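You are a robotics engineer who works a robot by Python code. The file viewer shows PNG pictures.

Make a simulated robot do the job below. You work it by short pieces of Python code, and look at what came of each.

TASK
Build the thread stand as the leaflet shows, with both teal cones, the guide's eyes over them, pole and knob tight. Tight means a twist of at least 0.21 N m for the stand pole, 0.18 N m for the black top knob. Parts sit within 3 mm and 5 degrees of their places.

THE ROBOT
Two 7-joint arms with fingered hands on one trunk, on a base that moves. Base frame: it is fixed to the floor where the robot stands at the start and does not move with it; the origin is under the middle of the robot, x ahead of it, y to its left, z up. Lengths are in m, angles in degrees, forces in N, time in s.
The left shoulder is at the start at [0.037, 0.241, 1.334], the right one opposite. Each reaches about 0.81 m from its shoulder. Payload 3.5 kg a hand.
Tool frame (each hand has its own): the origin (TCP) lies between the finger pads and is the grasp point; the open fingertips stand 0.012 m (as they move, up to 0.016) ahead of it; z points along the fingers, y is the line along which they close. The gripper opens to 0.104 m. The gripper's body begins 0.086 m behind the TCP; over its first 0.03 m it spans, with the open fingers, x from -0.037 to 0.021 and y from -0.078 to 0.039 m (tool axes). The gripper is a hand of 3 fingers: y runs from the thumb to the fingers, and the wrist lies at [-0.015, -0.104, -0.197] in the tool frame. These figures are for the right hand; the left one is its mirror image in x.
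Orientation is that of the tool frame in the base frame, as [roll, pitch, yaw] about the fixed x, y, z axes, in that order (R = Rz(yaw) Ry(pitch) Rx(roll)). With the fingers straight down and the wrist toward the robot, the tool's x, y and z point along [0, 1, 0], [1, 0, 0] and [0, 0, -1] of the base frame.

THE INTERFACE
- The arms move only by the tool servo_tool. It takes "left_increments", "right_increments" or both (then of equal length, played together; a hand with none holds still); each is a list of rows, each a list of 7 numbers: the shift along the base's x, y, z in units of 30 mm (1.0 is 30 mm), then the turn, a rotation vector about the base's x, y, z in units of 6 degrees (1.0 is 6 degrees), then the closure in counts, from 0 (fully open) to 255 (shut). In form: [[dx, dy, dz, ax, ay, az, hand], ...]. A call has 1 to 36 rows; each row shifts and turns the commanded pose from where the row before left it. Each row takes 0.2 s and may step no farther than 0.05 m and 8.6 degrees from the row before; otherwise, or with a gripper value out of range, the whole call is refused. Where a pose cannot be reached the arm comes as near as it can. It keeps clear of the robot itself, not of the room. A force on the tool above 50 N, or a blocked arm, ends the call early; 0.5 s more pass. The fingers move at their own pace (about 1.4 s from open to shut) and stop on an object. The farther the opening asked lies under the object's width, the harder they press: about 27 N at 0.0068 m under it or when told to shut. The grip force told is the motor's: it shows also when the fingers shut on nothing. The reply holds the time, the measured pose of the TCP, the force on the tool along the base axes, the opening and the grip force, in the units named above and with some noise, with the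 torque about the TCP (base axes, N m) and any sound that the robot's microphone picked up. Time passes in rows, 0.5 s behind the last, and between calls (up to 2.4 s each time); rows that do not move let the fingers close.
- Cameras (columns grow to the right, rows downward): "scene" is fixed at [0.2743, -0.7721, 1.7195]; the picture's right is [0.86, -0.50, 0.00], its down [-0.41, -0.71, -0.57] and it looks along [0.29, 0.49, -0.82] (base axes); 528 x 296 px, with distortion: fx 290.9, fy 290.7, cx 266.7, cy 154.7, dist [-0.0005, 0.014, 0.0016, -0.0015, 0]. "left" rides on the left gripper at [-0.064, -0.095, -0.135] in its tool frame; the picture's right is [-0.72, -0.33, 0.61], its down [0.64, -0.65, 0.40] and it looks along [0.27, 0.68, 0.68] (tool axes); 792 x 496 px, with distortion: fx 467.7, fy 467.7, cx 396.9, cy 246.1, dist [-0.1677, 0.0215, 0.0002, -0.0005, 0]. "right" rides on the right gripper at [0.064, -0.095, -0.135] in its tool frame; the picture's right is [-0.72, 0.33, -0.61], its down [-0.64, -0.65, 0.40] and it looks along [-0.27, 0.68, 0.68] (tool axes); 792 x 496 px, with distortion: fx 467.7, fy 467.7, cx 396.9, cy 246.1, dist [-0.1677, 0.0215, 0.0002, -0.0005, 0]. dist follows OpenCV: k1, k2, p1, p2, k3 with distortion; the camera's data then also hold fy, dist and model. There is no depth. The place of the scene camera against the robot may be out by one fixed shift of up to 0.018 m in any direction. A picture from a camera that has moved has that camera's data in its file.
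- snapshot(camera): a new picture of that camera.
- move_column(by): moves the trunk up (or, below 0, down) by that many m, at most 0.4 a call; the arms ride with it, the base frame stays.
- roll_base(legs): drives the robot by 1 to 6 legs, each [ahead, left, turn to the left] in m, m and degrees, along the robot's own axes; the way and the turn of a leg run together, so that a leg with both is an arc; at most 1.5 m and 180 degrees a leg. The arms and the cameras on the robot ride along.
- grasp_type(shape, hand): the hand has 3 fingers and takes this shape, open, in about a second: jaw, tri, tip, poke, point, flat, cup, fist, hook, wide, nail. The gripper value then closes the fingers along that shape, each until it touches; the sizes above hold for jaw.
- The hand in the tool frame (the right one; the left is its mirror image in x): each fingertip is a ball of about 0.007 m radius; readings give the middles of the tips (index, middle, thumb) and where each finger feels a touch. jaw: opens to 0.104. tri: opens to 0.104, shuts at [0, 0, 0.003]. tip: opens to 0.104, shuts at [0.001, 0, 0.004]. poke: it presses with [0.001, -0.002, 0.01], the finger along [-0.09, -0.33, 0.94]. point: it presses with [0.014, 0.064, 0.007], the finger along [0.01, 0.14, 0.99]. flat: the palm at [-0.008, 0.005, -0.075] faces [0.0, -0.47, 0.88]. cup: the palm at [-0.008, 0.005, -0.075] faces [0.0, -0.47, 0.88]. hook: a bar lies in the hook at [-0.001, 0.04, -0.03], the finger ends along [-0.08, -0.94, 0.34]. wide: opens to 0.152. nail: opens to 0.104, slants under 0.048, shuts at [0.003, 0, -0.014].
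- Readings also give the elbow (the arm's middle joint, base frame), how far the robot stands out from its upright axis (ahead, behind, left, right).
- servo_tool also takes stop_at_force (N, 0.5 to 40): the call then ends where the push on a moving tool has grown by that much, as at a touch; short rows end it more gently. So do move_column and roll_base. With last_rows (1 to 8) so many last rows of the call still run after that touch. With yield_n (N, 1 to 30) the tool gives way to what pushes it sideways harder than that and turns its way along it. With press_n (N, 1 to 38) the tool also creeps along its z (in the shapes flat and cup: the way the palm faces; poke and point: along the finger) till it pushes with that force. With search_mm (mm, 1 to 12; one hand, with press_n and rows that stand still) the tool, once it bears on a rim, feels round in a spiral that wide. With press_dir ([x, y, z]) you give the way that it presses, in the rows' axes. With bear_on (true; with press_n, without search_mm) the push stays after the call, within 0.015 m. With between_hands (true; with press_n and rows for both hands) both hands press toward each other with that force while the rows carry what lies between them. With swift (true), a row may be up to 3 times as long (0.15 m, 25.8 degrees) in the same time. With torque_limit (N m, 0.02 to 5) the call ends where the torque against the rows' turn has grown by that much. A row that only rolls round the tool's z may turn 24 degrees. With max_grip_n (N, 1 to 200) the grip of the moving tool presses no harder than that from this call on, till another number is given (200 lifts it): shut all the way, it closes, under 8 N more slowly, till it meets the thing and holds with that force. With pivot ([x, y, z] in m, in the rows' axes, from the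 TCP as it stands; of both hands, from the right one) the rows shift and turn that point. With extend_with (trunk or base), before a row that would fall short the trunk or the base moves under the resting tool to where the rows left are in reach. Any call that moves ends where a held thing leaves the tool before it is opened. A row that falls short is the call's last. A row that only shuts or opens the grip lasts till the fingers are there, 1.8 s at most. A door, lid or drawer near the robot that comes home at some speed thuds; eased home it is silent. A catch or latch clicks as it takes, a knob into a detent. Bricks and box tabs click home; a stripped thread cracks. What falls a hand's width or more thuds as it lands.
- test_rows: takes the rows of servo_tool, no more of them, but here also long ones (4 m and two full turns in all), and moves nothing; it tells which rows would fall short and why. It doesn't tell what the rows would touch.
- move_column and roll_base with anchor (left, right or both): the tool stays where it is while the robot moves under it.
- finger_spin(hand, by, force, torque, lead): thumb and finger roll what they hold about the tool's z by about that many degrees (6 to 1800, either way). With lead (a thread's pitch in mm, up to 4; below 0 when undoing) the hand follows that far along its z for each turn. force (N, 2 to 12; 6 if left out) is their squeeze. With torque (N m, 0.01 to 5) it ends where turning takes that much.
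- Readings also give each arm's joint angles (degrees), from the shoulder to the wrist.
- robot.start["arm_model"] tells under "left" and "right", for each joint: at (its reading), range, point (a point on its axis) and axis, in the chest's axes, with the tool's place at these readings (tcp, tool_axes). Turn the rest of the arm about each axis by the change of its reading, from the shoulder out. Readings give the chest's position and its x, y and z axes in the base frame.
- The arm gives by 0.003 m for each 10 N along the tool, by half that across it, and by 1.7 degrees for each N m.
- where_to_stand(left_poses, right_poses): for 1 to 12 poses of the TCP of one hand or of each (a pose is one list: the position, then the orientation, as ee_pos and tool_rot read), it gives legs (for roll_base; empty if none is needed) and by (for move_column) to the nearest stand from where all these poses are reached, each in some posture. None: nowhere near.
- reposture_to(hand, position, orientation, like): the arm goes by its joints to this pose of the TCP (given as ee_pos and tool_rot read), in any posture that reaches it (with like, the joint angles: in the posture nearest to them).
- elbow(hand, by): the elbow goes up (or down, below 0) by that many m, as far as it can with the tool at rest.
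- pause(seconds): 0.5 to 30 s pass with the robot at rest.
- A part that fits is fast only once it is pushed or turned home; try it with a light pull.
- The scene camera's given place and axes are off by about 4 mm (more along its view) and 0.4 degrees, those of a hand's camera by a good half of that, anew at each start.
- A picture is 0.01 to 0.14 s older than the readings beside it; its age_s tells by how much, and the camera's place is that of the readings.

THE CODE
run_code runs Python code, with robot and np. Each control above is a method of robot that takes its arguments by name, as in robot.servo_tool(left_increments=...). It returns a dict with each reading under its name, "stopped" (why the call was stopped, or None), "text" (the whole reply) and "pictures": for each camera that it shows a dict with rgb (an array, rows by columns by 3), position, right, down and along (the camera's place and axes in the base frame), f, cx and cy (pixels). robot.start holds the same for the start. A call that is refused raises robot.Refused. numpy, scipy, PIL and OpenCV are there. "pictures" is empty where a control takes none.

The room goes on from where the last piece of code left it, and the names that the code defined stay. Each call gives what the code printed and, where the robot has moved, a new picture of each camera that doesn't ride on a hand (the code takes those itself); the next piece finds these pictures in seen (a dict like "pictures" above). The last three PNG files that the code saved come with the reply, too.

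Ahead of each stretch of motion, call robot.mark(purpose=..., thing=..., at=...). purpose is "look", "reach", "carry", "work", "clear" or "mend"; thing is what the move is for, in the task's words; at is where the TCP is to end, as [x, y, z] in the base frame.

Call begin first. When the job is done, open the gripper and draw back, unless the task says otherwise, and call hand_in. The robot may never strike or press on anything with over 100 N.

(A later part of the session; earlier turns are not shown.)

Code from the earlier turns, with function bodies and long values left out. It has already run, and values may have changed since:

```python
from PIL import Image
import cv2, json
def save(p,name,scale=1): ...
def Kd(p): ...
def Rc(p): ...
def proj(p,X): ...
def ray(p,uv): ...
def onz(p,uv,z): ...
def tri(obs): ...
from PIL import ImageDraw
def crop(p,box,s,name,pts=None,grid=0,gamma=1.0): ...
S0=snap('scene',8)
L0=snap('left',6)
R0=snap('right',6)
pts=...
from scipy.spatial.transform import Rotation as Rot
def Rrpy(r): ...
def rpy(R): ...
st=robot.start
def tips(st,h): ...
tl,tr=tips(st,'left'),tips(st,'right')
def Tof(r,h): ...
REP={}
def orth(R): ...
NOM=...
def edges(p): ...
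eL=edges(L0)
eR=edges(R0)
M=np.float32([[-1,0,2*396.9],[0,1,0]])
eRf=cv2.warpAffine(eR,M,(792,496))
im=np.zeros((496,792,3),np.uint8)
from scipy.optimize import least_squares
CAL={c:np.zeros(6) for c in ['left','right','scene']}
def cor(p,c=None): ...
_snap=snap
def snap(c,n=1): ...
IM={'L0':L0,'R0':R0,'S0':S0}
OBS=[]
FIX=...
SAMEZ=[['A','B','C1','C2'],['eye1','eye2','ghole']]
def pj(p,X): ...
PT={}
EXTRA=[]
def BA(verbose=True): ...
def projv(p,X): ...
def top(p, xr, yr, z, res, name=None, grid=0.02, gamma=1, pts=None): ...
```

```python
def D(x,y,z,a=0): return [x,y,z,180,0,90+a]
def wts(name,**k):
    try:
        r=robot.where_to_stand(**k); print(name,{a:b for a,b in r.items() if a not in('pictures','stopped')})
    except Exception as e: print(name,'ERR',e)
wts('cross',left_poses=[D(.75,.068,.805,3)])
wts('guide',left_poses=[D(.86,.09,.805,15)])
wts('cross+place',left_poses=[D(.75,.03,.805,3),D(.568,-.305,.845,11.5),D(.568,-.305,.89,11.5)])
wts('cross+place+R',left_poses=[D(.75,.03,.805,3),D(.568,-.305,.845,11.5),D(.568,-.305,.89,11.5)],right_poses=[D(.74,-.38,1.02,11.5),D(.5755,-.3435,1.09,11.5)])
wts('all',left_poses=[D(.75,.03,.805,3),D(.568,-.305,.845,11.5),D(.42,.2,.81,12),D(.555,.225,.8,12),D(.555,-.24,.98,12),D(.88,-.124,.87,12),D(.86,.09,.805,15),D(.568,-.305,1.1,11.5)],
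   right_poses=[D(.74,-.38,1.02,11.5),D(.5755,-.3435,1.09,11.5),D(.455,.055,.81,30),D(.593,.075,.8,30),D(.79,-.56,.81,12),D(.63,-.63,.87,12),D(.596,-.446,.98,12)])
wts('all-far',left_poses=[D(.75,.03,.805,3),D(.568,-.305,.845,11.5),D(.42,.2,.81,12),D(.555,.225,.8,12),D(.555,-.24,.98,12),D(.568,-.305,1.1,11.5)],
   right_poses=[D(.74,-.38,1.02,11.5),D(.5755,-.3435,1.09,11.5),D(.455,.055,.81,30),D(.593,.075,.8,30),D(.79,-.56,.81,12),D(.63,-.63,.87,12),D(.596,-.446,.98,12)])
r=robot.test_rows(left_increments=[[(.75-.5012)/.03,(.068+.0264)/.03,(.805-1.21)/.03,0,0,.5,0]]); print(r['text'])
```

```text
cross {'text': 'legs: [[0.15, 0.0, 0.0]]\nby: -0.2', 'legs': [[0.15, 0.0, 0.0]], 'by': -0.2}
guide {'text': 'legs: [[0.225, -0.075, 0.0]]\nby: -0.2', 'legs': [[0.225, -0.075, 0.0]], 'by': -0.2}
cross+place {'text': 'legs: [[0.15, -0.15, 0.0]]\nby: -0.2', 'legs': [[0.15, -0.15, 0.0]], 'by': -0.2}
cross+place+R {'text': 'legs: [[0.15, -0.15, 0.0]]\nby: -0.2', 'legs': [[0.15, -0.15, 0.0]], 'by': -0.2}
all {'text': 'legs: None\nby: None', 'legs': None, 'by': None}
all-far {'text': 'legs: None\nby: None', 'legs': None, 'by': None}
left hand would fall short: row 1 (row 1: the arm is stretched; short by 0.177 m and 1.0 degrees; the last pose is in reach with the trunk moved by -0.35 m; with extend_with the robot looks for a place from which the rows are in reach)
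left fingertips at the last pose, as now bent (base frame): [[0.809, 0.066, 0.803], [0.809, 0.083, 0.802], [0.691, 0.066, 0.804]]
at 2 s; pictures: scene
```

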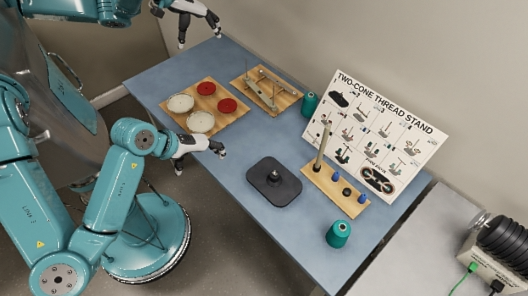

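```python
q=cor(S0)
def ony(p,uv,y):
    v=ray(p,uv); t=(y-p['position'][1])/v[:,1]; return (p['position']+v*t[:,None])
pp=np.array([(117,130),(200,200),(290,340),(290,400),(245,270),(325,350),(325,420),(250,530),(572,700)])/3
print(ony(q,pp,0.0)); print(ony(q,pp,0.1))
print('table',onz(q,np.array([(368,248),(990,886),(1298,533),(665,97),(700,590)])/3,0.783))
print('base',onz(q,np.array([(572,700),(400,850),(480,585),(520,805)])/3,0.1))
crop(S0,(0,0,220,296),4.5,'a.png',gamma=0.6,pts=projv(q,[[x,0,z] for x in (0,0.1,0.2) for z in np.arange(0.1,1.5,0.1)]))
for n,l,r_ in [('Lnear',[D(.42,.2,.81,12),D(.555,.225,.8,12),D(.555,-.24,.98,12),D(.555,-.24,.88,12)],None),
   ('Lnear+R',[D(.42,.2,.81,12),D(.555,.225,.8,12),D(.555,-.24,.98,12)],[D(.455,.055,.81,30),D(.593,.075,.8,30),D(.596,-.446,.98,12)]),
   ('Lall',[D(.42,.2,.81,12),D(.555,.225,.8,12),D(.555,-.24,.98,12),D(.596,-.446,.98,0),D(.596,-.446,.88,0)],None),
   ('R',None,[D(.74,-.38,1.02,11.5),D(.5755,-.3435,1.09,11.5),D(.79,-.56,.81,12),D(.63,-.63,.87,12),D(.596,-.446,.98,12),D(.555,-.24,.98,12)]),
   ('Lfar',[D(.88,-.124,.87,12),D(.86,.09,.805,15),D(.568,-.305,1.1,11.5),D(.555,-.24,1.07,12)],[D(.5755,-.3435,1.12,11.5),D(.77,-.51,.80,11.5)])]:
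    k={}
    if l:k['left_poses']=l
    if r_:k['right_poses']=r_
    wts(n,**k)
```

```text
[[ 0.1361  0.      1.3055]
 [ 0.1561  0.      1.2323]
 [ 0.1509  0.      1.0626]
 [ 0.1168  0.      0.9882]
 [ 0.1536  0.      1.1548]
 [ 0.1732  0.      1.0351]
 [ 0.1332  0.      0.9424]
 [-0.0046 -0.      0.8213]
 [ 0.2036  0.     -0.0583]]
[[ 0.1178  0.1     1.2525]
 [ 0.1404  0.1     1.1699]
 [ 0.1345  0.1     0.9784]
 [ 0.096   0.1     0.8944]
 [ 0.1376  0.1     1.0825]
 [ 0.1597  0.1     0.9474]
 [ 0.1146  0.1     0.8427]
 [-0.041   0.1     0.7061]
 [ 0.194   0.1    -0.2865]]
table [[ 0.2444  0.4701  0.783 ]
 [ 0.5178 -0.7502  0.783 ]
 [ 1.0936 -0.6289  0.783 ]
 [ 0.8213  0.6044  0.783 ]
 [ 0.4197 -0.3213  0.783 ]]
base [[ 0.2103 -0.0693  0.1   ]
 [-0.1424 -0.1647  0.1   ]
 [ 0.1414  0.2523  0.1   ]
 [ 0.0591 -0.2     0.1   ]]
Lnear {'text': 'legs: [[0.15, -0.15, 0.0]]\nby: -0.1', 'legs': [[0.15, -0.15, 0.0]], 'by': -0.1}
Lnear+R {'text': 'legs: [[0.15, -0.075, 0.0]]\nby: -0.1', 'legs': [[0.15, -0.075, 0.0]], 'by': -0.1}
Lall {'text': 'legs: [[0.225, -0.3, 0.0]]\nby: -0.1', 'legs': [[0.225, -0.3, 0.0]], 'by': -0.1}
R {'text': 'legs: [[0.15, -0.15, 0.0]]\nby: -0.3', 'legs': [[0.15, -0.15, 0.0]], 'by': -0.3}
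Lfar {'text': 'legs: [[0.225, -0.15, 0.0], [0.0, 0.0, -15.0]]\nby: -0.2', 'legs': [[0.225, -0.15, 0.0], [0.0, 0.0, -15.0]], 'by': -0.2}
at 2 s; pictures: scene, a.png
```

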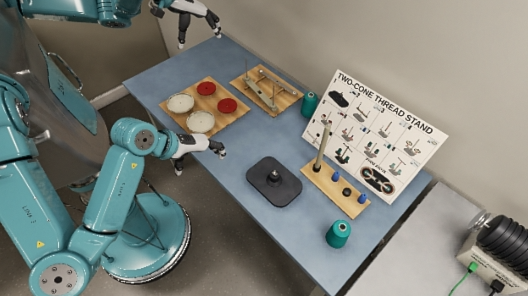

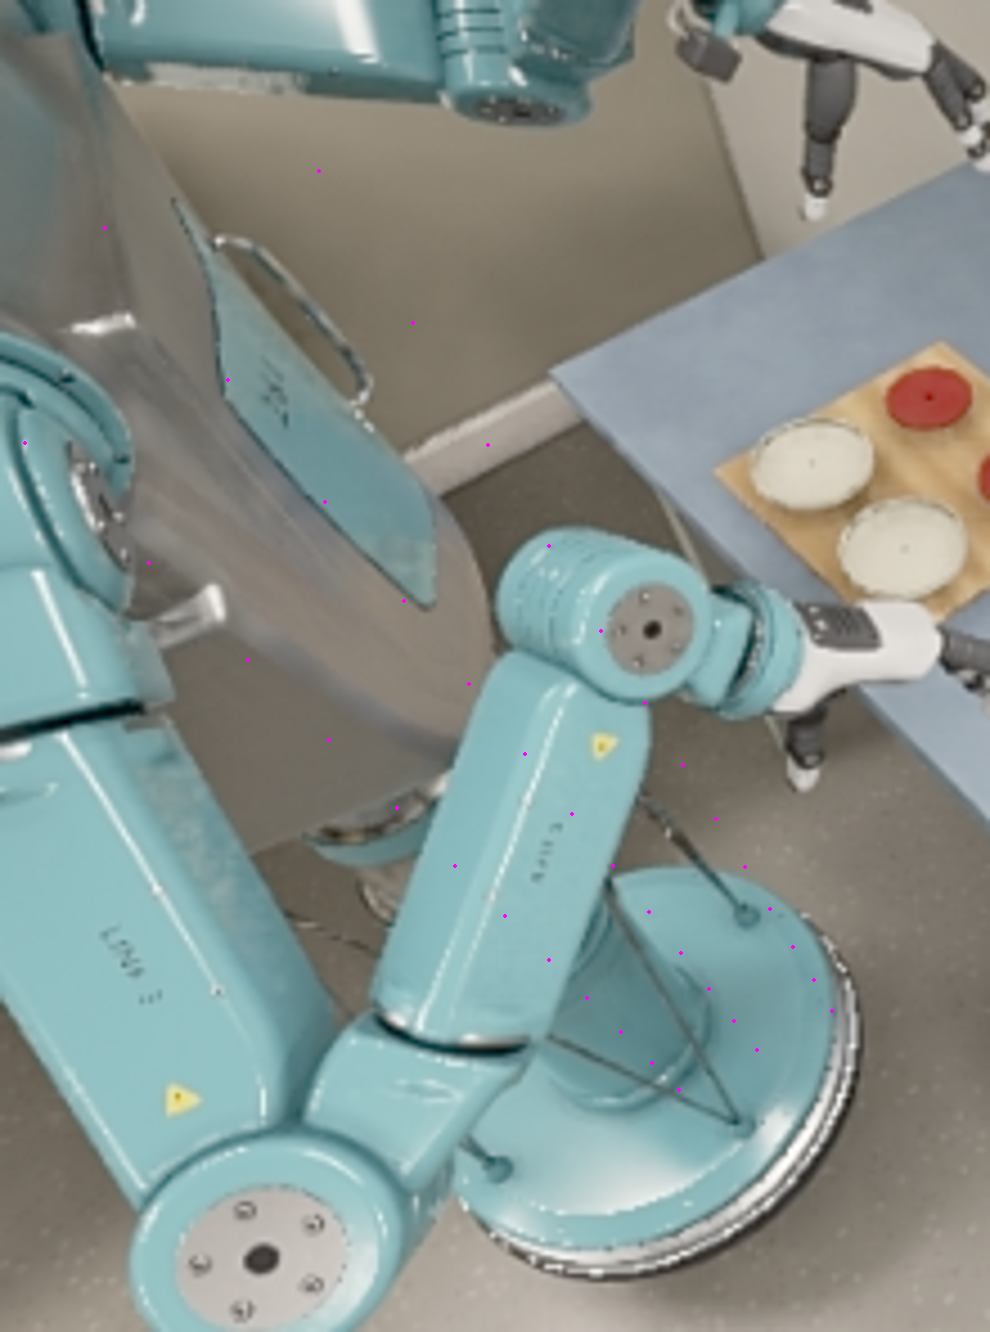

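```python
ST=dict(st)
def upd(r,show=True,hands=('left','right')):
    ST.update({k:v for k,v in r.items() if k not in('pictures',)})
    if show:
        print('t',r.get('t'),'stopped',r.get('stopped'))
        known=set(k for k in r)
        for l in r['text'].split('\n'):
            if l.split(':')[0] not in known or 'sound' in l or 'touch' in l: print('  !',l)
        for h in hands:
            print(' ',h,r[h+'_ee_pos'],r[h+'_tool_rot'],'F',r[h+'_contact_force'],r.get(h+'_mean force',''),'T',r[h+'_ft_torque'],'gap',r[h+'_finger_gap'],r[h+'_grasp_force'],'q',r[h+'_joint angles'],'el',r[h+'_elbow'])
    return r
robot.mark(purpose='reach',thing='crossarm',at=[0.75,0.068,0.805])
r=upd(robot.move_column(by=-0.2))
print(r['text'])
```

```text
t 4.5 stopped None
  left [0.5018, -0.0255, 1.0129] [-179.7, 0.0, 89.9] F [0.1, -0.3, 0.9]  T [-0.01, -0.02, -0.03] gap 0.1035 0.0 q [87.4, 3.8, -61.6, 103.1, 40.4, -115.2, 74.1] el [0.3844, 0.2333, 1.0773]
  right [0.3553, -0.3261, 0.8292] [-172.0, -0.1, 90.2] F [-0.1, 0.0, 0.2]  T [0.01, 0.0, 0.01] gap 0.1034 0.1 q [-8.8, 50.7, 11.9, 143.6, 41.0, -87.9, 33.1] el [0.0506, -0.4789, 0.9505]
t: 4.5
left_ee_pos: [0.5018, -0.0255, 1.0129]
left_tool_rot: [-179.7, 0.0, 89.9]
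left_contact_force: [0.1, -0.3, 0.9]
left_ft_torque: [-0.01, -0.02, -0.03]
left_finger_gap: 0.1035
left_grasp_force: 0.0
left_shape: jaw
left_fingertips: [[-0.0064, 0.0584, 0.0025], [0.0102, 0.0595, 0.0048], [-0.0007, -0.0591, 0.0021]]
left_joint angles: [87.4, 3.8, -61.6, 103.1, 40.4, -115.2, 74.1]
left_elbow: [0.3844, 0.2333, 1.0773]
right_ee_pos: [0.3553, -0.3261, 0.8292]
right_tool_rot: [-172.0, -0.1, 90.2]
right_contact_force: [-0.1, 0.0, 0.2]
right_ft_torque: [0.01, 0.0, 0.01]
right_finger_gap: 0.1034
right_grasp_force: 0.1
right_shape: jaw
right_fingertips: [[0.0059, 0.0572, 0.003], [-0.011, 0.0586, 0.0041], [-0.0004, -0.059, 0.002]]
right_joint angles: [-8.8, 50.7, 11.9, 143.6, 41.0, -87.9, 33.1]
right_elbow: [0.0506, -0.4789, 0.9505]
trunk travel left (down, up): [-0.229, 0.525]
robot x, y, heading: [0.0021, 0.0031, 0.1]
stands out: [0.578, 0.24, 0.307, 0.556]
chest position: [0.0676, -0.0006, 1.1372]
chest axes: [[0.9821, 0.0, -0.1884], [0.0, 1.0, 0.0], [0.1884, 0.0, 0.9821]]
the right hand was carried 0.011 m aside
at 5 s; pictures: scene
```

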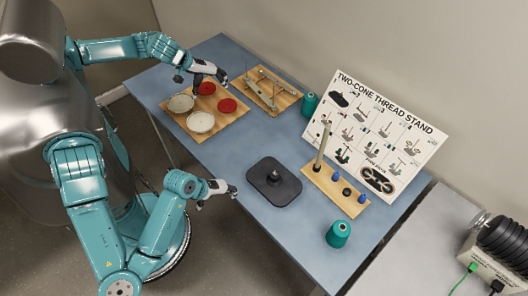

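```python
L1=snap('left',4);R1=snap('right',4)
crop(L1,(0,0,792,496),2,'a.png',grid=50);crop(R1,(0,0,792,496),2,'b.png',grid=50,gamma=.8)
AM=robot.start['arm_model']
def rv(a,t):
    K=np.array([[0,-a[2],a[1]],[a[2],0,-a[0]],[-a[1],a[0],0]]); return np.eye(3)+np.sin(t)*K+(1-np.cos(t))*K@K
AX={h:np.array(AM[h]['axis'])/np.linalg.norm(AM[h]['axis'],axis=1)[:,None] for h in AM if h in('left','right')}
def fk(h,q):
    m=AM[h]; R=np.eye(3); t=np.zeros(3); P=[];A=[]
    for i in range(7):
        p=np.array(m['point'][i]); a=AX[h][i]
        P.append(R@p+t); A.append(R@a)
        Ri=rv(a,np.radians(q[i]-m['at'][i])); t=t+R@(p-Ri@p); R=R@Ri
    return R@np.array(m['tcp'])+t, R@orth(np.array(m['tool_axes']).T), np.array(P),np.array(A)
def chest_now(): return np.array(ST['chest position']),orth(np.array(ST['chest axes']).T)
cp,cR=chest_now()
for h in ('left','right'):
    t,R,P_,A_=fk(h,ST[h+'_joint angles']); print(cp+cR@t,rpy(cR@R),ST[h+'_ee_pos'],cp+cR@P_[3])
def chest_of(x,y,hd,col):
    Rz=Rot.from_euler('z',hd,degrees=True).as_matrix()
    pitch=2.72-col*40.7; cx=0.0157-col*0.249
    return np.array([x,y,0])+Rz@[cx,0,1.3357+col*0.9925],Rz@Rot.from_euler('y',pitch,degrees=True).as_matrix()
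def ik(h,t,R,q0,it=60,mar=3):
    lo,hi=np.array(AM[h]['range']).T; lo=lo+mar; hi=hi-mar; q=np.clip(np.array(q0,float),lo,hi)
    for k in range(it):
        p,Rr,P_,A_=fk(h,q); e=np.r_[t-p,0.2*Rot.from_matrix(R@Rr.T).as_rotvec()]
        if np.linalg.norm(e)<3e-4: break
        J=np.r_[np.cross(A_,p-P_).T,0.2*A_.T]
        for _ in range(2):
            dq=J.T@np.linalg.solve(J@J.T+4e-4*np.eye(6),e)
            bl=((q<=lo+1e-6)&(dq<0))|((q>=hi-1e-6)&(dq>0))
            if not bl.any(): break
            J[:,bl]=0
        dq=np.degrees(dq); dq*=min(1,20/np.abs(dq).max())
        q=np.clip(q+dq,lo,hi)
    return q,np.linalg.norm(e),P_
def Rd(a): return Rrpy([180,0,90+a])
SEED=[[40,30,-30,90,20,-80,40],[70,10,-50,90,20,-100,55],[30,70,-60,90,40,-60,0],[10,45,0,110,40,-80,30]]
def reach(h,t,R,ch):
    cp,cR=ch; best=(9,None)
    for s in SEED:
        q,e,P_=ik(h,cR.T@(np.array(t)-cp),cR.T@R,s,40)
        if e<best[0]: best=(e,q)
        if e<1e-3: break
    return best
TARG=[('left','cross',(.75,.068,.805),3),('left','crossput',(.5755,-.3435,.845),11.5),('left','crossup',(.5755,-.3435,.9),11.5),
('right','pole',(.74,-.38,1.02),11.5),('right','poleput',(.5755,-.3435,1.09),11.5),
('left','dishfar',(.42,.2,.81),12),('left','padfar',(.555,.22,.8),12),('left','Lsp',(.555,-.24,.98),12),
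('right','dishnear',(.455,.055,.81),60),('right','padnear',(.593,.075,.8),60),('right','Rsp',(.596,-.446,.98),12),('left','Rsp',(.596,-.446,.98),-20),
('right','blue2',(.795,-.565,.81),12),('right','Lsp',(.555,-.24,1.0),12),('right','cone2',(.635,-.625,.87),12),('right','Rspcone',(.596,-.446,1.06),12),
('left','cone1',(.879,-.124,.87),12),('left','Lspcone',(.555,-.24,1.06),12),('left','guide',(.85,.13,.803),15),('left','guideput',(.565,-.29,1.11),11.5),('right','knob',(.5755,-.3435,1.13),11.5)]
def uw(u,w,a=12.6):
    a=np.radians(a); return u*np.cos(a)-w*np.sin(a),u*np.sin(a)+w*np.cos(a)
for (u,w,hd) in [(0.11,-0.25,10),(0.13,-0.28,5)]:
    x,y=uw(u,w); print('stand',x,y,hd)
    for h,n,t,a in TARG:
        print('  ',h,n,[int(1000*reach(h,t,Rd(a),chest_of(x,y,hd,c))[0]) for c in (0,-.1,-.2,-.3,-.4)])
```

```text
[ 0.501  -0.0266  1.0115] [-179.8377    0.037    89.9957] [0.5018, -0.0255, 1.0129] [0.3848 0.2347 1.0763]
[ 0.3546 -0.3274  0.8283] [-171.9795   -0.0479   89.988 ] [0.3553, -0.3261, 0.8292] [ 0.051  -0.4782  0.9484]
stand 0.16188665416239786 -0.21998343393106717 10
   left cross [10, 0, 0, 0, 0]
   left crossput [21, 8, 11, 19, 16]
   left crossup [13, 7, 13, 16, 10]
   right pole [0, 0, 0, 0, 0]
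   right poleput [0, 12, 0, 0, 0]
   left dishfar [0, 0, 12, 45, 45]
   left padfar [0, 0, 0, 0, 0]
   left Lsp [0, 0, 0, 0, 0]
   right dishnear [0, 0, 0, 0, 0]
   right padnear [48, 3, 0, 0, 0]
   right Rsp [0, 3, 20, 6, 0]
   left Rsp [73, 67, 64, 60, 58]
   right blue2 [0, 0, 0, 0, 0]
   right Lsp [0, 0, 2, 0, 0]
   right cone2 [0, 0, 0, 0, 0]
   right Rspcone [0, 7, 1, 0, 0]
   left cone1 [94, 50, 9, 0, 0]
   left Lspcone [0, 0, 0, 0, 0]
   left guide [97, 33, 0, 0, 0]
   left guideput [0, 0, 0, 0, 0]
   right knob [0, 4, 0, 0, 0]
stand 0.1879492866430691 -0.24489807196129876 5
   left cross [0, 0, 0, 0, 0]
   left crossput [0, 0, 0, 0, 0]
   left crossup [0, 0, 0, 0, 0]
   right pole [0, 0, 0, 0, 0]
   right poleput [0, 8, 0, 0, 0]
   left dishfar [0, 0, 8, 36, 32]
   left padfar [0, 0, 0, 0, 0]
   left Lsp [0, 0, 0, 0, 0]
   right dishnear [40, 8, 13, 44, 42]
   right padnear [81, 46, 18, 13, 14]
   right Rsp [0, 10, 27, 12, 0]
   left Rsp [7, 6, 9, 7, 6]
   right blue2 [0, 0, 0, 0, 0]
   right Lsp [0, 0, 0, 0, 0]
   right cone2 [0, 0, 0, 0, 0]
   right Rspcone [0, 13, 7, 0, 0]
   left cone1 [54, 2, 0, 0, 0]
   left Lspcone [0, 0, 0, 0, 0]
   left guide [61, 0, 0, 0, 0]
   left guideput [0, 0, 0, 0, 6]
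   right knob [0, 0, 0, 0, 0]
at 5 s; pictures: a.png, b.png
```

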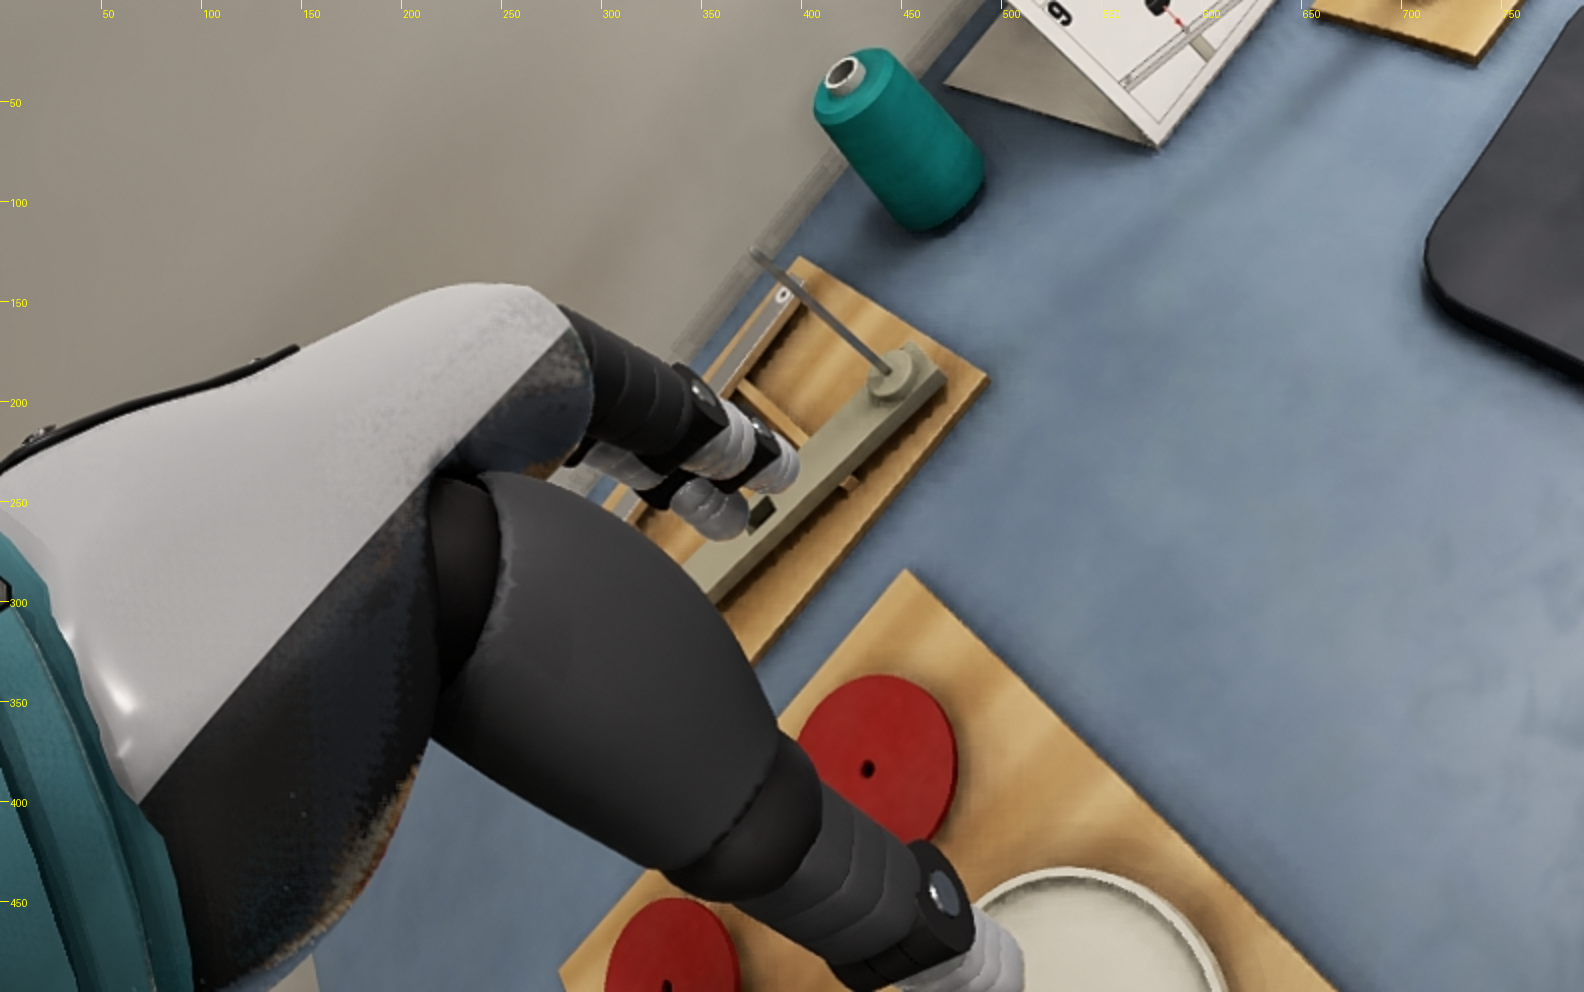

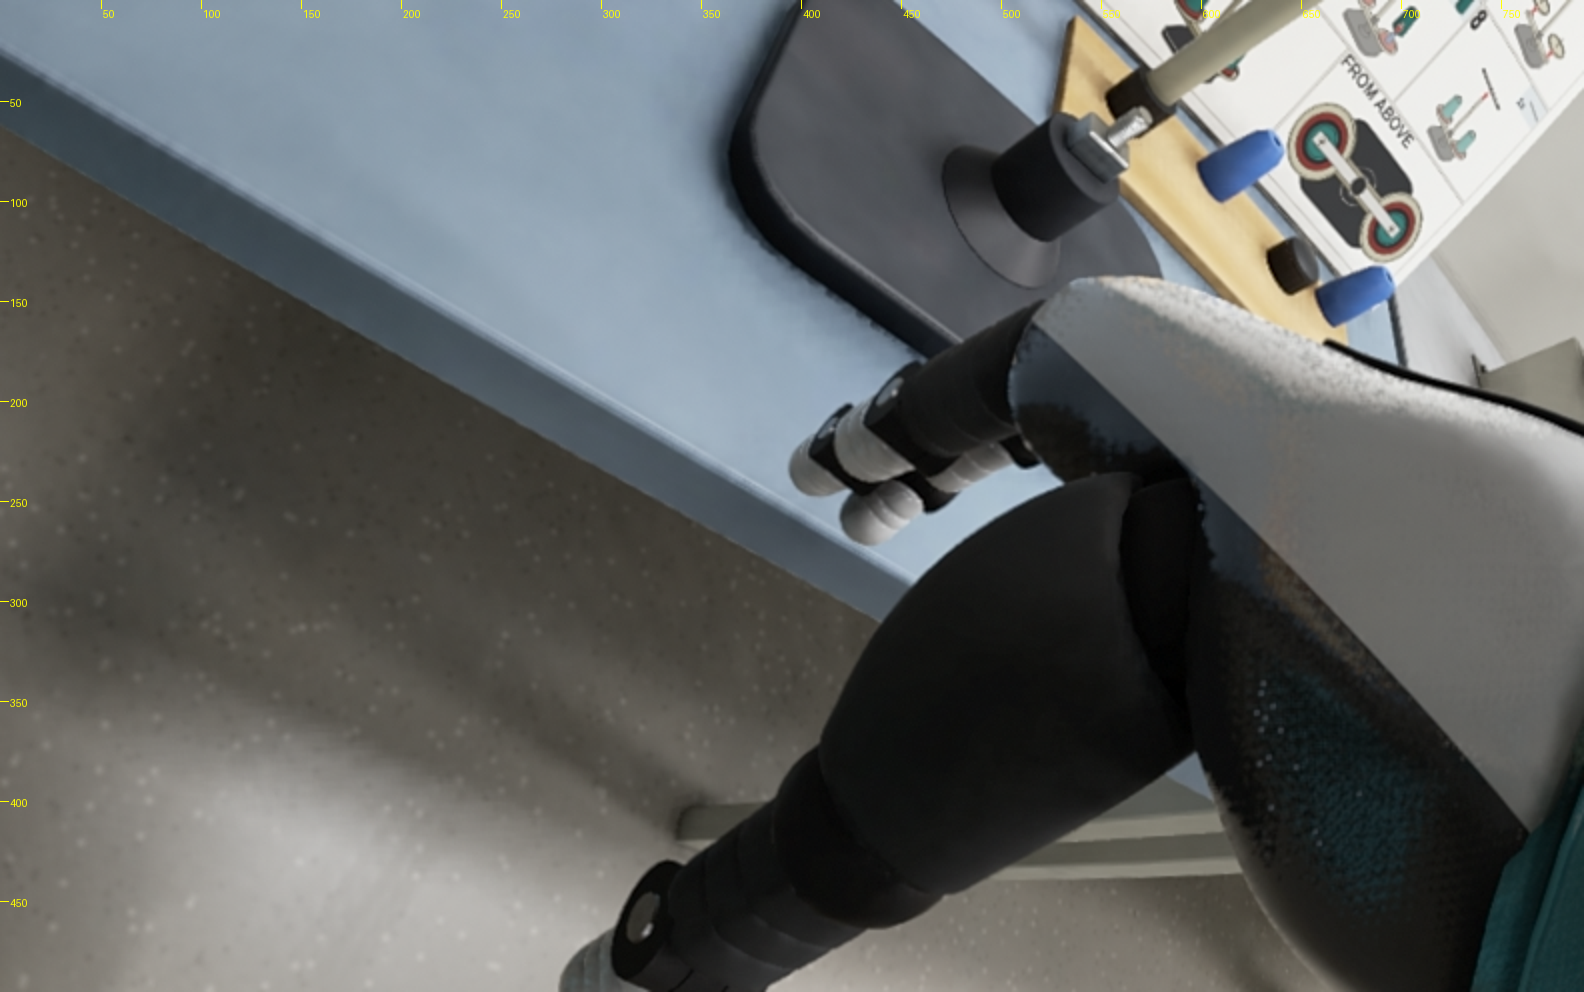

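```python
IM['L1']=L1;IM['R1']=R1
def multi(items,name,cols=3,size=480,gamma=.8):
    # items: (img,(u,v),half,pts)
    rows=(len(items)+cols-1)//cols
    im=Image.new('RGB',(cols*size,rows*size))
    for i,it in enumerate(items):
        p,(u,v),hf=it[:3]; u=int(round(u));v=int(round(v))
        c=crop(p,(u-hf,v-hf,u+hf,v+hf),size/(2*hf),None,it[3] if len(it)>3 else None,5 if hf<=20 else 10 if hf<60 else 20,gamma)
        im.paste(c,((i%cols)*size,(i//cols)*size))
    im.save(name)
def pp_(im,X): return projv(cor(IM[im] if isinstance(im,str) else im),X)
it=[]
for n in ['A','B','C2','LL','eye1','sptop','cone1','pad1','slot']:
    uv=pp_('L1',PT[n]); print(n,uv); it.append((L1,uv,15,uv))
multi(it,'a.png')
it=[(R1,(550,72),30,pp_('R1',PT['stud'])),(R0,(338,234),20,pp_('R0',PT['stud'])),(R1,(620,80),30,pp_('R1',PT['blue1'])),(R1,(660,140),40),(R1,(545,30),40,pp_('R1',[PT['C1'],PT['C2']])),(R0,(525,82),20)]
multi(it,'b.png')
```

```text
A [491.1096 185.9987]
B [450.0005 283.0161]
C2 [736.8409  24.7699]
LL [575.9386  70.085 ]
eye1 [388.7925 145.3545]
sptop [372.1645 122.704 ]
cone1 [417.9695  33.5726]
pad1 [431.5935 384.0769]
slot [376.4609 255.79  ]
at 5 s; pictures: a.png, b.png
```

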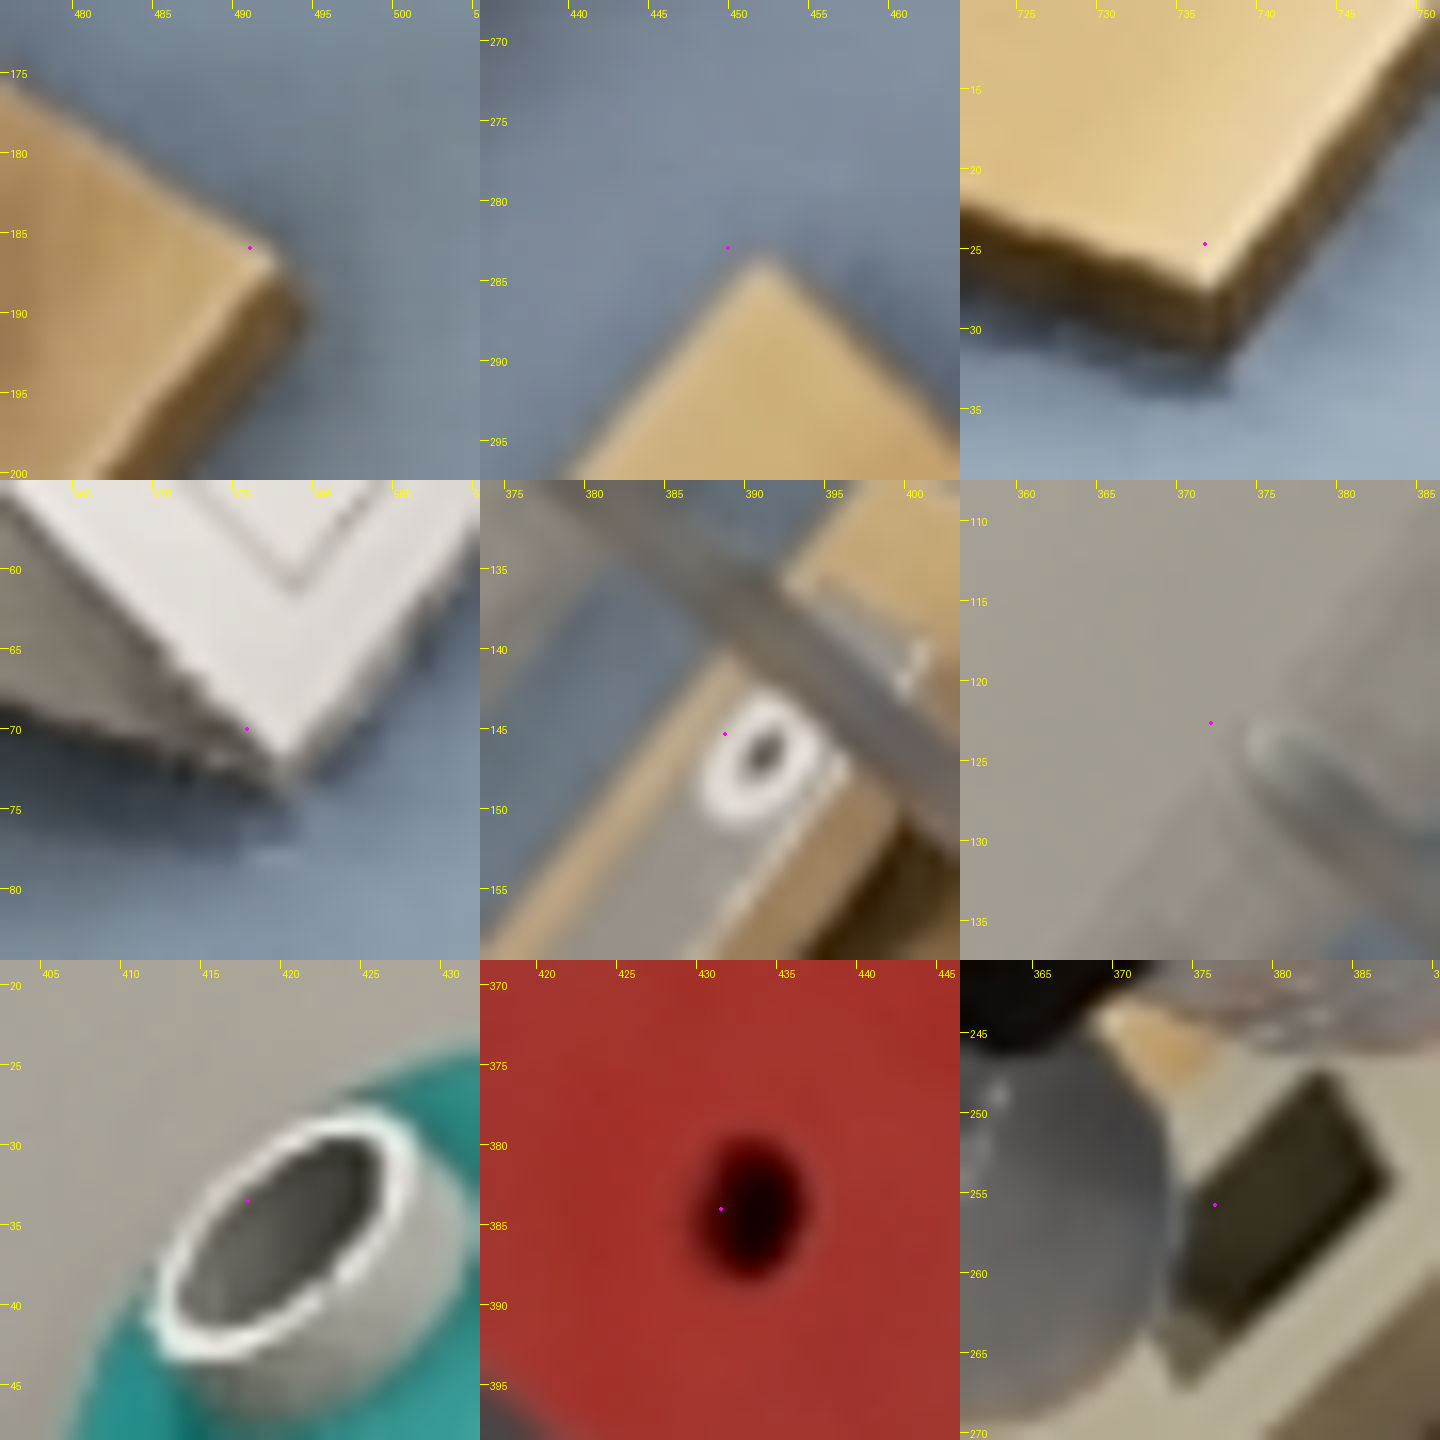

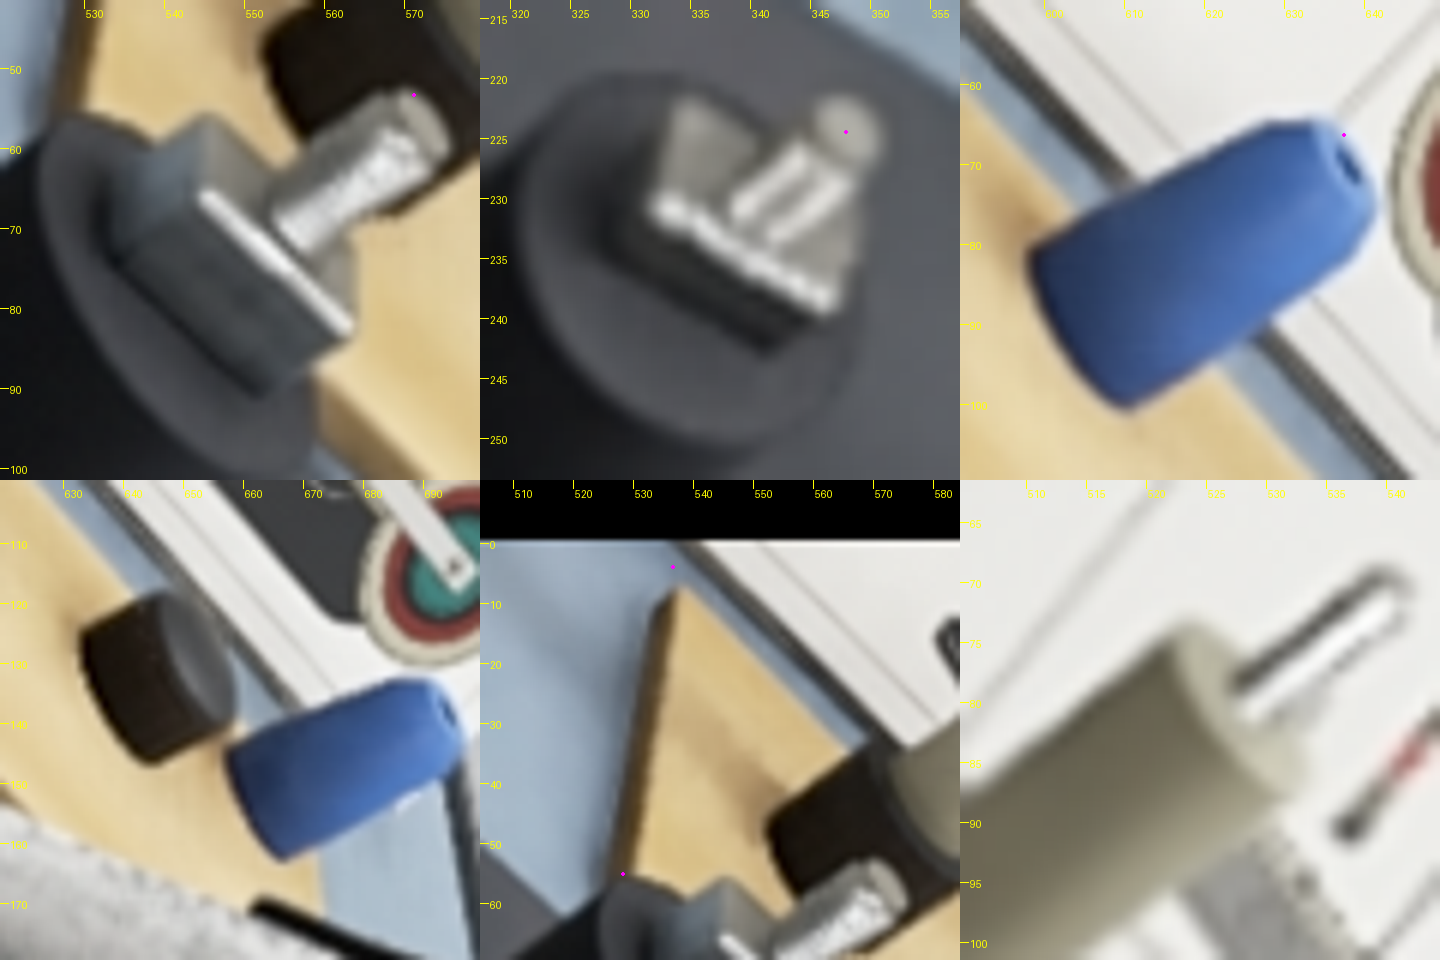

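```python
def add(im,s=0.5,**k):
    for n,uv in k.items(): OBS.append((n,im,uv,s))
add('L1',A=(492.9,186.8),B=(452.2,283.3),C2=(737.3,27.8),LL=(578.2,72.2),eye1=(391.2,146.7),cone1=(420.2,35.6),pad1=(433.3,384),slot=(378.7,257.2))
add('L1',1.0,sptop=(375.3,124.2))
add('R1',stud=(572.3,57.3),blue1=(638.3,70),blue2=(694.3,128.3),C1=(537.7,7),knob=(653,128.5),k1=(544.6,66),k2=(563.6,83),k3=(545.7,55.5),kb1=(533.7,74),kb2=(552.5,91))
add('R0',k1=(332,231),k2=(346.7,239.7),k3=(334.3,221.5),polesh=(527.8,80.8),poletip=(540.5,70.2))
add('R0',0.8,kb1=(328,235.3),kb2=(341.5,243))
add('S0',blue2=(364.1,194.6),knob=(346.9,191.2),polesh=(327.2,126.5),pad2=(206,87.7),dish1=(200.6,121.4),dish2=(180,102.4),cone2=(342,226.2))
add('L0',1.0,knob=(783,27))
add('L1',1.0,pad2=(333,493))
SAMEZ+= [['pad1','pad2'],['blue1','blue2'],['cone1','cone2'],['k1','k2','k3'],['kb1','kb2'],['dish1','dish2']]
EXTRA=[lambda X:(X['poletip'][:2]-X['polesh'][:2])/0.0003, lambda X:(X['dish1'][2]-X['pad1'][2])/0.005]
BA()
```

```text
left [-1.129  -3.2726 -3.3232] [ 0.2635 -0.2265 -0.1211]
right [ 0.7717 -1.2617  3.6402] [ 0.484  -0.3233  0.1945]
scene [ 7.5394 -1.1439 -5.8706] [ 0.4666 -0.6024 -0.1845]
A [ 0.7387 -0.0736  0.7822] sd [2.  0.9 1.7] [('L0', [0.1, 0.2]), ('R0', [0.4, -0.4]), ('S0', [-0.1, 0.3]), ('L1', [0.0, 0.0])]
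B [0.6768 0.0175 0.7823] sd [1.8 0.9 1.7] [('L0', [0.1, -0.1]), ('R0', [0.0, -0.1]), ('S0', [-0.2, 0.2]), ('L1', [-0.0, 0.0])]
C1 [ 0.7826 -0.3357  0.7824] sd [2.3 1.  1.6] [('L0', [-0.1, -0.3]), ('R0', [0.1, 0.4]), ('R1', [-0.3, -0.1])]
C2 [ 0.6843 -0.3524  0.7823] sd [1.9 1.  1.7] [('L0', [-0.5, 1.5]), ('R0', [0.7, 0.1]), ('S0', [-0.3, 0.4]), ('L1', [0.0, -0.3])]
LL [ 0.7833 -0.2227  0.781 ] sd [2.4 1.  2.1] [('L0', [0.5, 0.3]), ('R0', [-0.3, 0.0]), ('S0', [0.2, 0.6]), ('L1', [-0.4, -0.3])]
UL [ 0.9299 -0.1888  1.0426] sd [3.  1.4 2.1] [('L0', [-0.1, -0.1]), ('S0', [-0.1, 0.2])]
UR [ 1.0267 -0.5976  1.0419] sd [3.9 2.  2.2] [('R0', [0.0, -0.2]), ('S0', [-0.0, 0.2])]
blue1 [ 0.7741 -0.4504  0.8283] sd [2.2 1.2 1.6] [('L0', [0.4, 0.2]), ('S0', [-0.1, 0.3]), ('R1', [0.7, -0.7])]
blue2 [ 0.8085 -0.5619  0.8298] sd [3.2 1.9 1.7] [('R1', [-1.0, 0.8]), ('S0', [0.8, -2.6])]
cone1 [ 0.8834 -0.1251  0.8866] sd [2.7 1.1 1.9] [('L0', [0.1, 0.3]), ('S0', [0.2, 0.3]), ('L1', [-0.1, -0.1])]
cone2 [ 0.6386 -0.6273  0.8866] sd [2.5 2.2 2. ] [('S0', [-0.0, -0.0])]
dish1 [0.4574 0.0471 0.7965] sd [2.9 6.  6.1] [('S0', [-0.0, 0.0])]
dish2 [0.4239 0.194  0.7965] sd [3.  7.  6.1] [('S0', [-0.0, 0.0])]
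eye1 [ 0.8908 -0.0085  0.799 ] sd [3.3 1.3 2.5] [('L0', [0.4, 0.2]), ('S0', [0.2, -0.1]), ('L1', [-0.2, -0.0])]
eye2 [0.8344 0.1967 0.799 ] sd [2.9 2.  2.6] [('L0', [0.1, 0.1]), ('S0', [0.2, -0.2])]
ghole [0.8626 0.0943 0.7991] sd [2.9 1.7 2.6] [('L0', [-0.0, 0.1]), ('S0', [0.1, 0.1])]
k1 [ 0.5678 -0.3372  0.8434] sd [1.9 0.7 1.5] [('R1', [0.1, -0.0]), ('R0', [-0.1, 0.0])]
k2 [ 0.5722 -0.3552  0.8436] sd [2.  0.8 1.5] [('R1', [-0.1, 0.2]), ('R0', [-0.0, -0.3])]
k3 [ 0.5795 -0.3345  0.8434] sd [2.  0.7 1.5] [('R1', [-0.2, -0.4]), ('R0', [0.4, 0.7])]
kb1 [ 0.5679 -0.3375  0.8339] sd [2.3 0.8 1.6] [('R1', [0.2, 0.1]), ('R0', [-0.6, -0.4])]
kb2 [ 0.5722 -0.3554  0.834 ] sd [2.4 0.9 1.6] [('R1', [-0.1, -0.0]), ('R0', [0.4, 0.2])]
knob [ 0.7727 -0.5188  0.8027] sd [2.5 1.5 1.7] [('R1', [-0.1, 0.1]), ('S0', [-0.0, -0.5]), ('L0', [0.4, -0.7])]
pad1 [0.5924 0.0755 0.7965] sd [2.2 1.7 3.5] [('L0', [-0.0, -0.2]), ('S0', [0.1, -0.3]), ('L1', [0.1, 0.2])]
pad2 [0.5594 0.2225 0.7965] sd [2.4 3.5 3.5] [('S0', [-0.2, -0.1]), ('L1', [0.0, -0.2])]
polesh [ 0.7389 -0.381   1.0348] sd [2.5 1.1 1.5] [('R0', [-0.2, -0.3]), ('S0', [-0.0, 0.0])]
poletip [ 0.739  -0.3809  1.0526] sd [2.5 1.1 1.4] [('R0', [0.2, 0.2])]
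slot [0.7529 0.0693 0.803 ] sd [2.9 1.5 2.8] [('L0', [-0.1, 0.1]), ('S0', [-0.0, 0.2]), ('L1', [-0.0, -0.1])]
sptop [ 0.7596 -0.0367  0.9235] sd [2.4 1.  2.2] [('L0', [0.2, 0.1]), ('S0', [0.2, 0.0]), ('L1', [-0.4, 0.0])]
stud [ 0.5762 -0.345   0.8578] sd [1.8 0.7 1.3] [('R0', [0.4, 0.5]), ('S0', [-0.0, -0.4]), ('R1', [-0.1, -0.2])]
[('L0', [-0.9, -0.4]), ('L0', [1.4, -1.6]), ('R0', [-0.1, 0.7]), ('R0', [-0.1, -1.2]), ('S0', [-0.2, 0.1]), ('S0', [-0.1, -0.2]), ('S0', [-0.1, -0.5]), ('S0', [-0.6, 0.3])]
cost 43.37677597131544
at 5 s; pictures: none, as the robot has not moved
```

```python
import time
T2=[('left','cross',(.75,.068,.805),[3],[-.2]),('left','crossput',(.5755,-.3435,.85),[11.5],[-.2,-.1]),
('right','pole',(.74,-.38,1.02),[12,40],[-.2,-.1,0]),('right','poleput',(.5755,-.3435,1.09),[12,40,70],[-.2,-.1,0]),
('left','dishfar',(.42,.2,.81),[12,-30,-60],[-.1,-.2,0]),('left','Lsp',(.555,-.24,.98),[-30,12],[-.1,-.2,0]),
('right','dishnear',(.455,.055,.81),[60,80],[-.1,-.2,0]),('right','padnear',(.593,.075,.8),[60,45],[-.1,-.2,0]),('right','Rsp',(.596,-.446,.95),[12,45],[-.1,-.2,0]),('left','Rsp',(.596,-.446,.95),[-30,-50],[-.1,-.2,0]),
('right','blue2',(.795,-.565,.81),[12],[-.1,-.2,0]),('right','Lsp',(.555,-.24,1.0),[12,40],[-.1,-.2,0]),('right','cone2',(.635,-.625,.87),[12],[-.1,-.2,0]),
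('left','cone1',(.879,-.124,.87),[0],[-.2,-.1,-.3]),('left','guide',(.859,.093,.803),[15],[-.2,-.1,-.3]),('left','guideput',(.565,-.29,1.11),[11.5],[0,-.1,-.2]),('left','guideputC',(.5755,-.3435,1.11),[11.5],[0,-.1,-.2]),('right','knob',(.5755,-.3435,1.13),[12,50],[0,-.1,-.2])]
t0=time.time()
for (x,y,hd) in [(.15,-.15,0),(.16,-.2,0),(.16,-.2,5),(.16,-.2,-8),(.18,-.25,0),(.18,-.28,0)]:
    out=[]
    for h,n,t,As,Cs in T2:
        best=(9,)
        for c in Cs:
            for a in As:
                e=reach(h,t,Rd(a),chest_of(x,y,hd,c))[0]
                if e<best[0]: best=(e,c,a)
                if e<1e-3: break
            if best[0]<1e-3: break
        out.append('%s.%s:%s'%(h[0],n,'ok(%g,%g)'%best[1:] if best[0]<1e-3 else 'FAIL%d'%(best[0]*1000)))
    print((x,y,hd),'u=%.3f'%(.976*x+.218*y),' '.join(out))
print(time.time()-t0)
```

```text
(0.15, -0.15, 0) u=0.114 l.cross:ok(-0.2,3) l.crossput:FAIL20 r.pole:ok(-0.2,12) r.poleput:ok(-0.2,12) l.dishfar:ok(-0.1,12) l.Lsp:ok(-0.1,-30) r.dishnear:ok(-0.1,60) r.padnear:ok(-0.1,60) r.Rsp:ok(-0.1,12) l.Rsp:FAIL47 r.blue2:ok(-0.1,12) r.Lsp:ok(-0.1,12) r.cone2:ok(-0.1,12) l.cone1:ok(-0.2,0) l.guide:ok(-0.2,15) l.guideput:ok(0,11.5) l.guideputC:FAIL20 r.knob:ok(0,12)
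(0.16, -0.2, 0) u=0.113 l.cross:ok(-0.2,3) l.crossput:ok(-0.2,11.5) r.pole:ok(-0.2,12) r.poleput:ok(-0.2,12) l.dishfar:ok(-0.1,12) l.Lsp:ok(-0.1,-30) r.dishnear:ok(-0.1,60) r.padnear:FAIL10 r.Rsp:ok(-0.1,12) l.Rsp:ok(-0.1,-50) r.blue2:ok(-0.1,12) r.Lsp:ok(-0.1,12) r.cone2:ok(-0.1,12) l.cone1:ok(-0.2,0) l.guide:ok(-0.2,15) l.guideput:ok(0,11.5) l.guideputC:ok(0,11.5) r.knob:ok(0,12)
(0.16, -0.2, 5) u=0.113 l.cross:ok(-0.2,3) l.crossput:FAIL5 r.pole:ok(-0.2,12) r.poleput:ok(-0.2,12) l.dishfar:ok(-0.1,12) l.Lsp:ok(-0.1,-30) r.dishnear:ok(-0.1,60) r.padnear:ok(-0.2,60) r.Rsp:ok(-0.1,12) l.Rsp:FAIL13 r.blue2:ok(-0.1,12) r.Lsp:ok(-0.1,12) r.cone2:ok(-0.1,12) l.cone1:ok(-0.2,0) l.guide:ok(-0.2,15) l.guideput:ok(0,11.5) l.guideputC:FAIL4 r.knob:ok(0,12)
(0.16, -0.2, -8) u=0.113 l.cross:ok(-0.2,3) l.crossput:ok(-0.2,11.5) r.pole:ok(-0.2,12) r.poleput:ok(-0.2,12) l.dishfar:ok(-0.1,12) l.Lsp:ok(-0.1,-30) r.dishnear:FAIL15 r.padnear:FAIL69 r.Rsp:ok(-0.1,12) l.Rsp:ok(-0.1,-30) r.blue2:ok(-0.1,12) r.Lsp:ok(-0.1,12) r.cone2:ok(-0.1,12) l.cone1:ok(-0.2,0) l.guide:ok(-0.2,15) l.guideput:ok(0,11.5) l.guideputC:ok(0,11.5) r.knob:ok(0,12)
(0.18, -0.25, 0) u=0.121 l.cross:ok(-0.2,3) l.crossput:ok(-0.2,11.5) r.pole:ok(-0.2,12) r.poleput:ok(-0.2,12) l.dishfar:ok(-0.1,12) l.Lsp:ok(-0.1,-30) r.dishnear:FAIL44 r.padnear:FAIL63 r.Rsp:ok(-0.1,12) l.Rsp:ok(-0.1,-30) r.blue2:ok(-0.1,12) r.Lsp:ok(-0.1,12) r.cone2:ok(-0.1,12) l.cone1:ok(-0.2,0) l.guide:ok(-0.2,15) l.guideput:ok(0,11.5) l.guideputC:ok(0,11.5) r.knob:ok(0,12)
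(0.18, -0.28, 0) u=0.115 l.cross:ok(-0.2,3) l.crossput:ok(-0.2,11.5) r.pole:ok(-0.2,12) r.poleput:ok(-0.2,12) l.dishfar:ok(-0.1,12) l.Lsp:ok(-0.1,-30) r.dishnear:FAIL76 r.padnear:FAIL95 r.Rsp:ok(-0.1,12) l.Rsp:ok(-0.1,-30) r.blue2:ok(-0.1,12) r.Lsp:ok(-0.1,12) r.cone2:ok(-0.1,12) l.cone1:ok(-0.2,0) l.guide:ok(-0.2,15) l.guideput:ok(0,11.5) l.guideputC:ok(0,11.5) r.knob:ok(0,12)
5.624145746231079
at 5 s; pictures: none, as the robot has not moved
```

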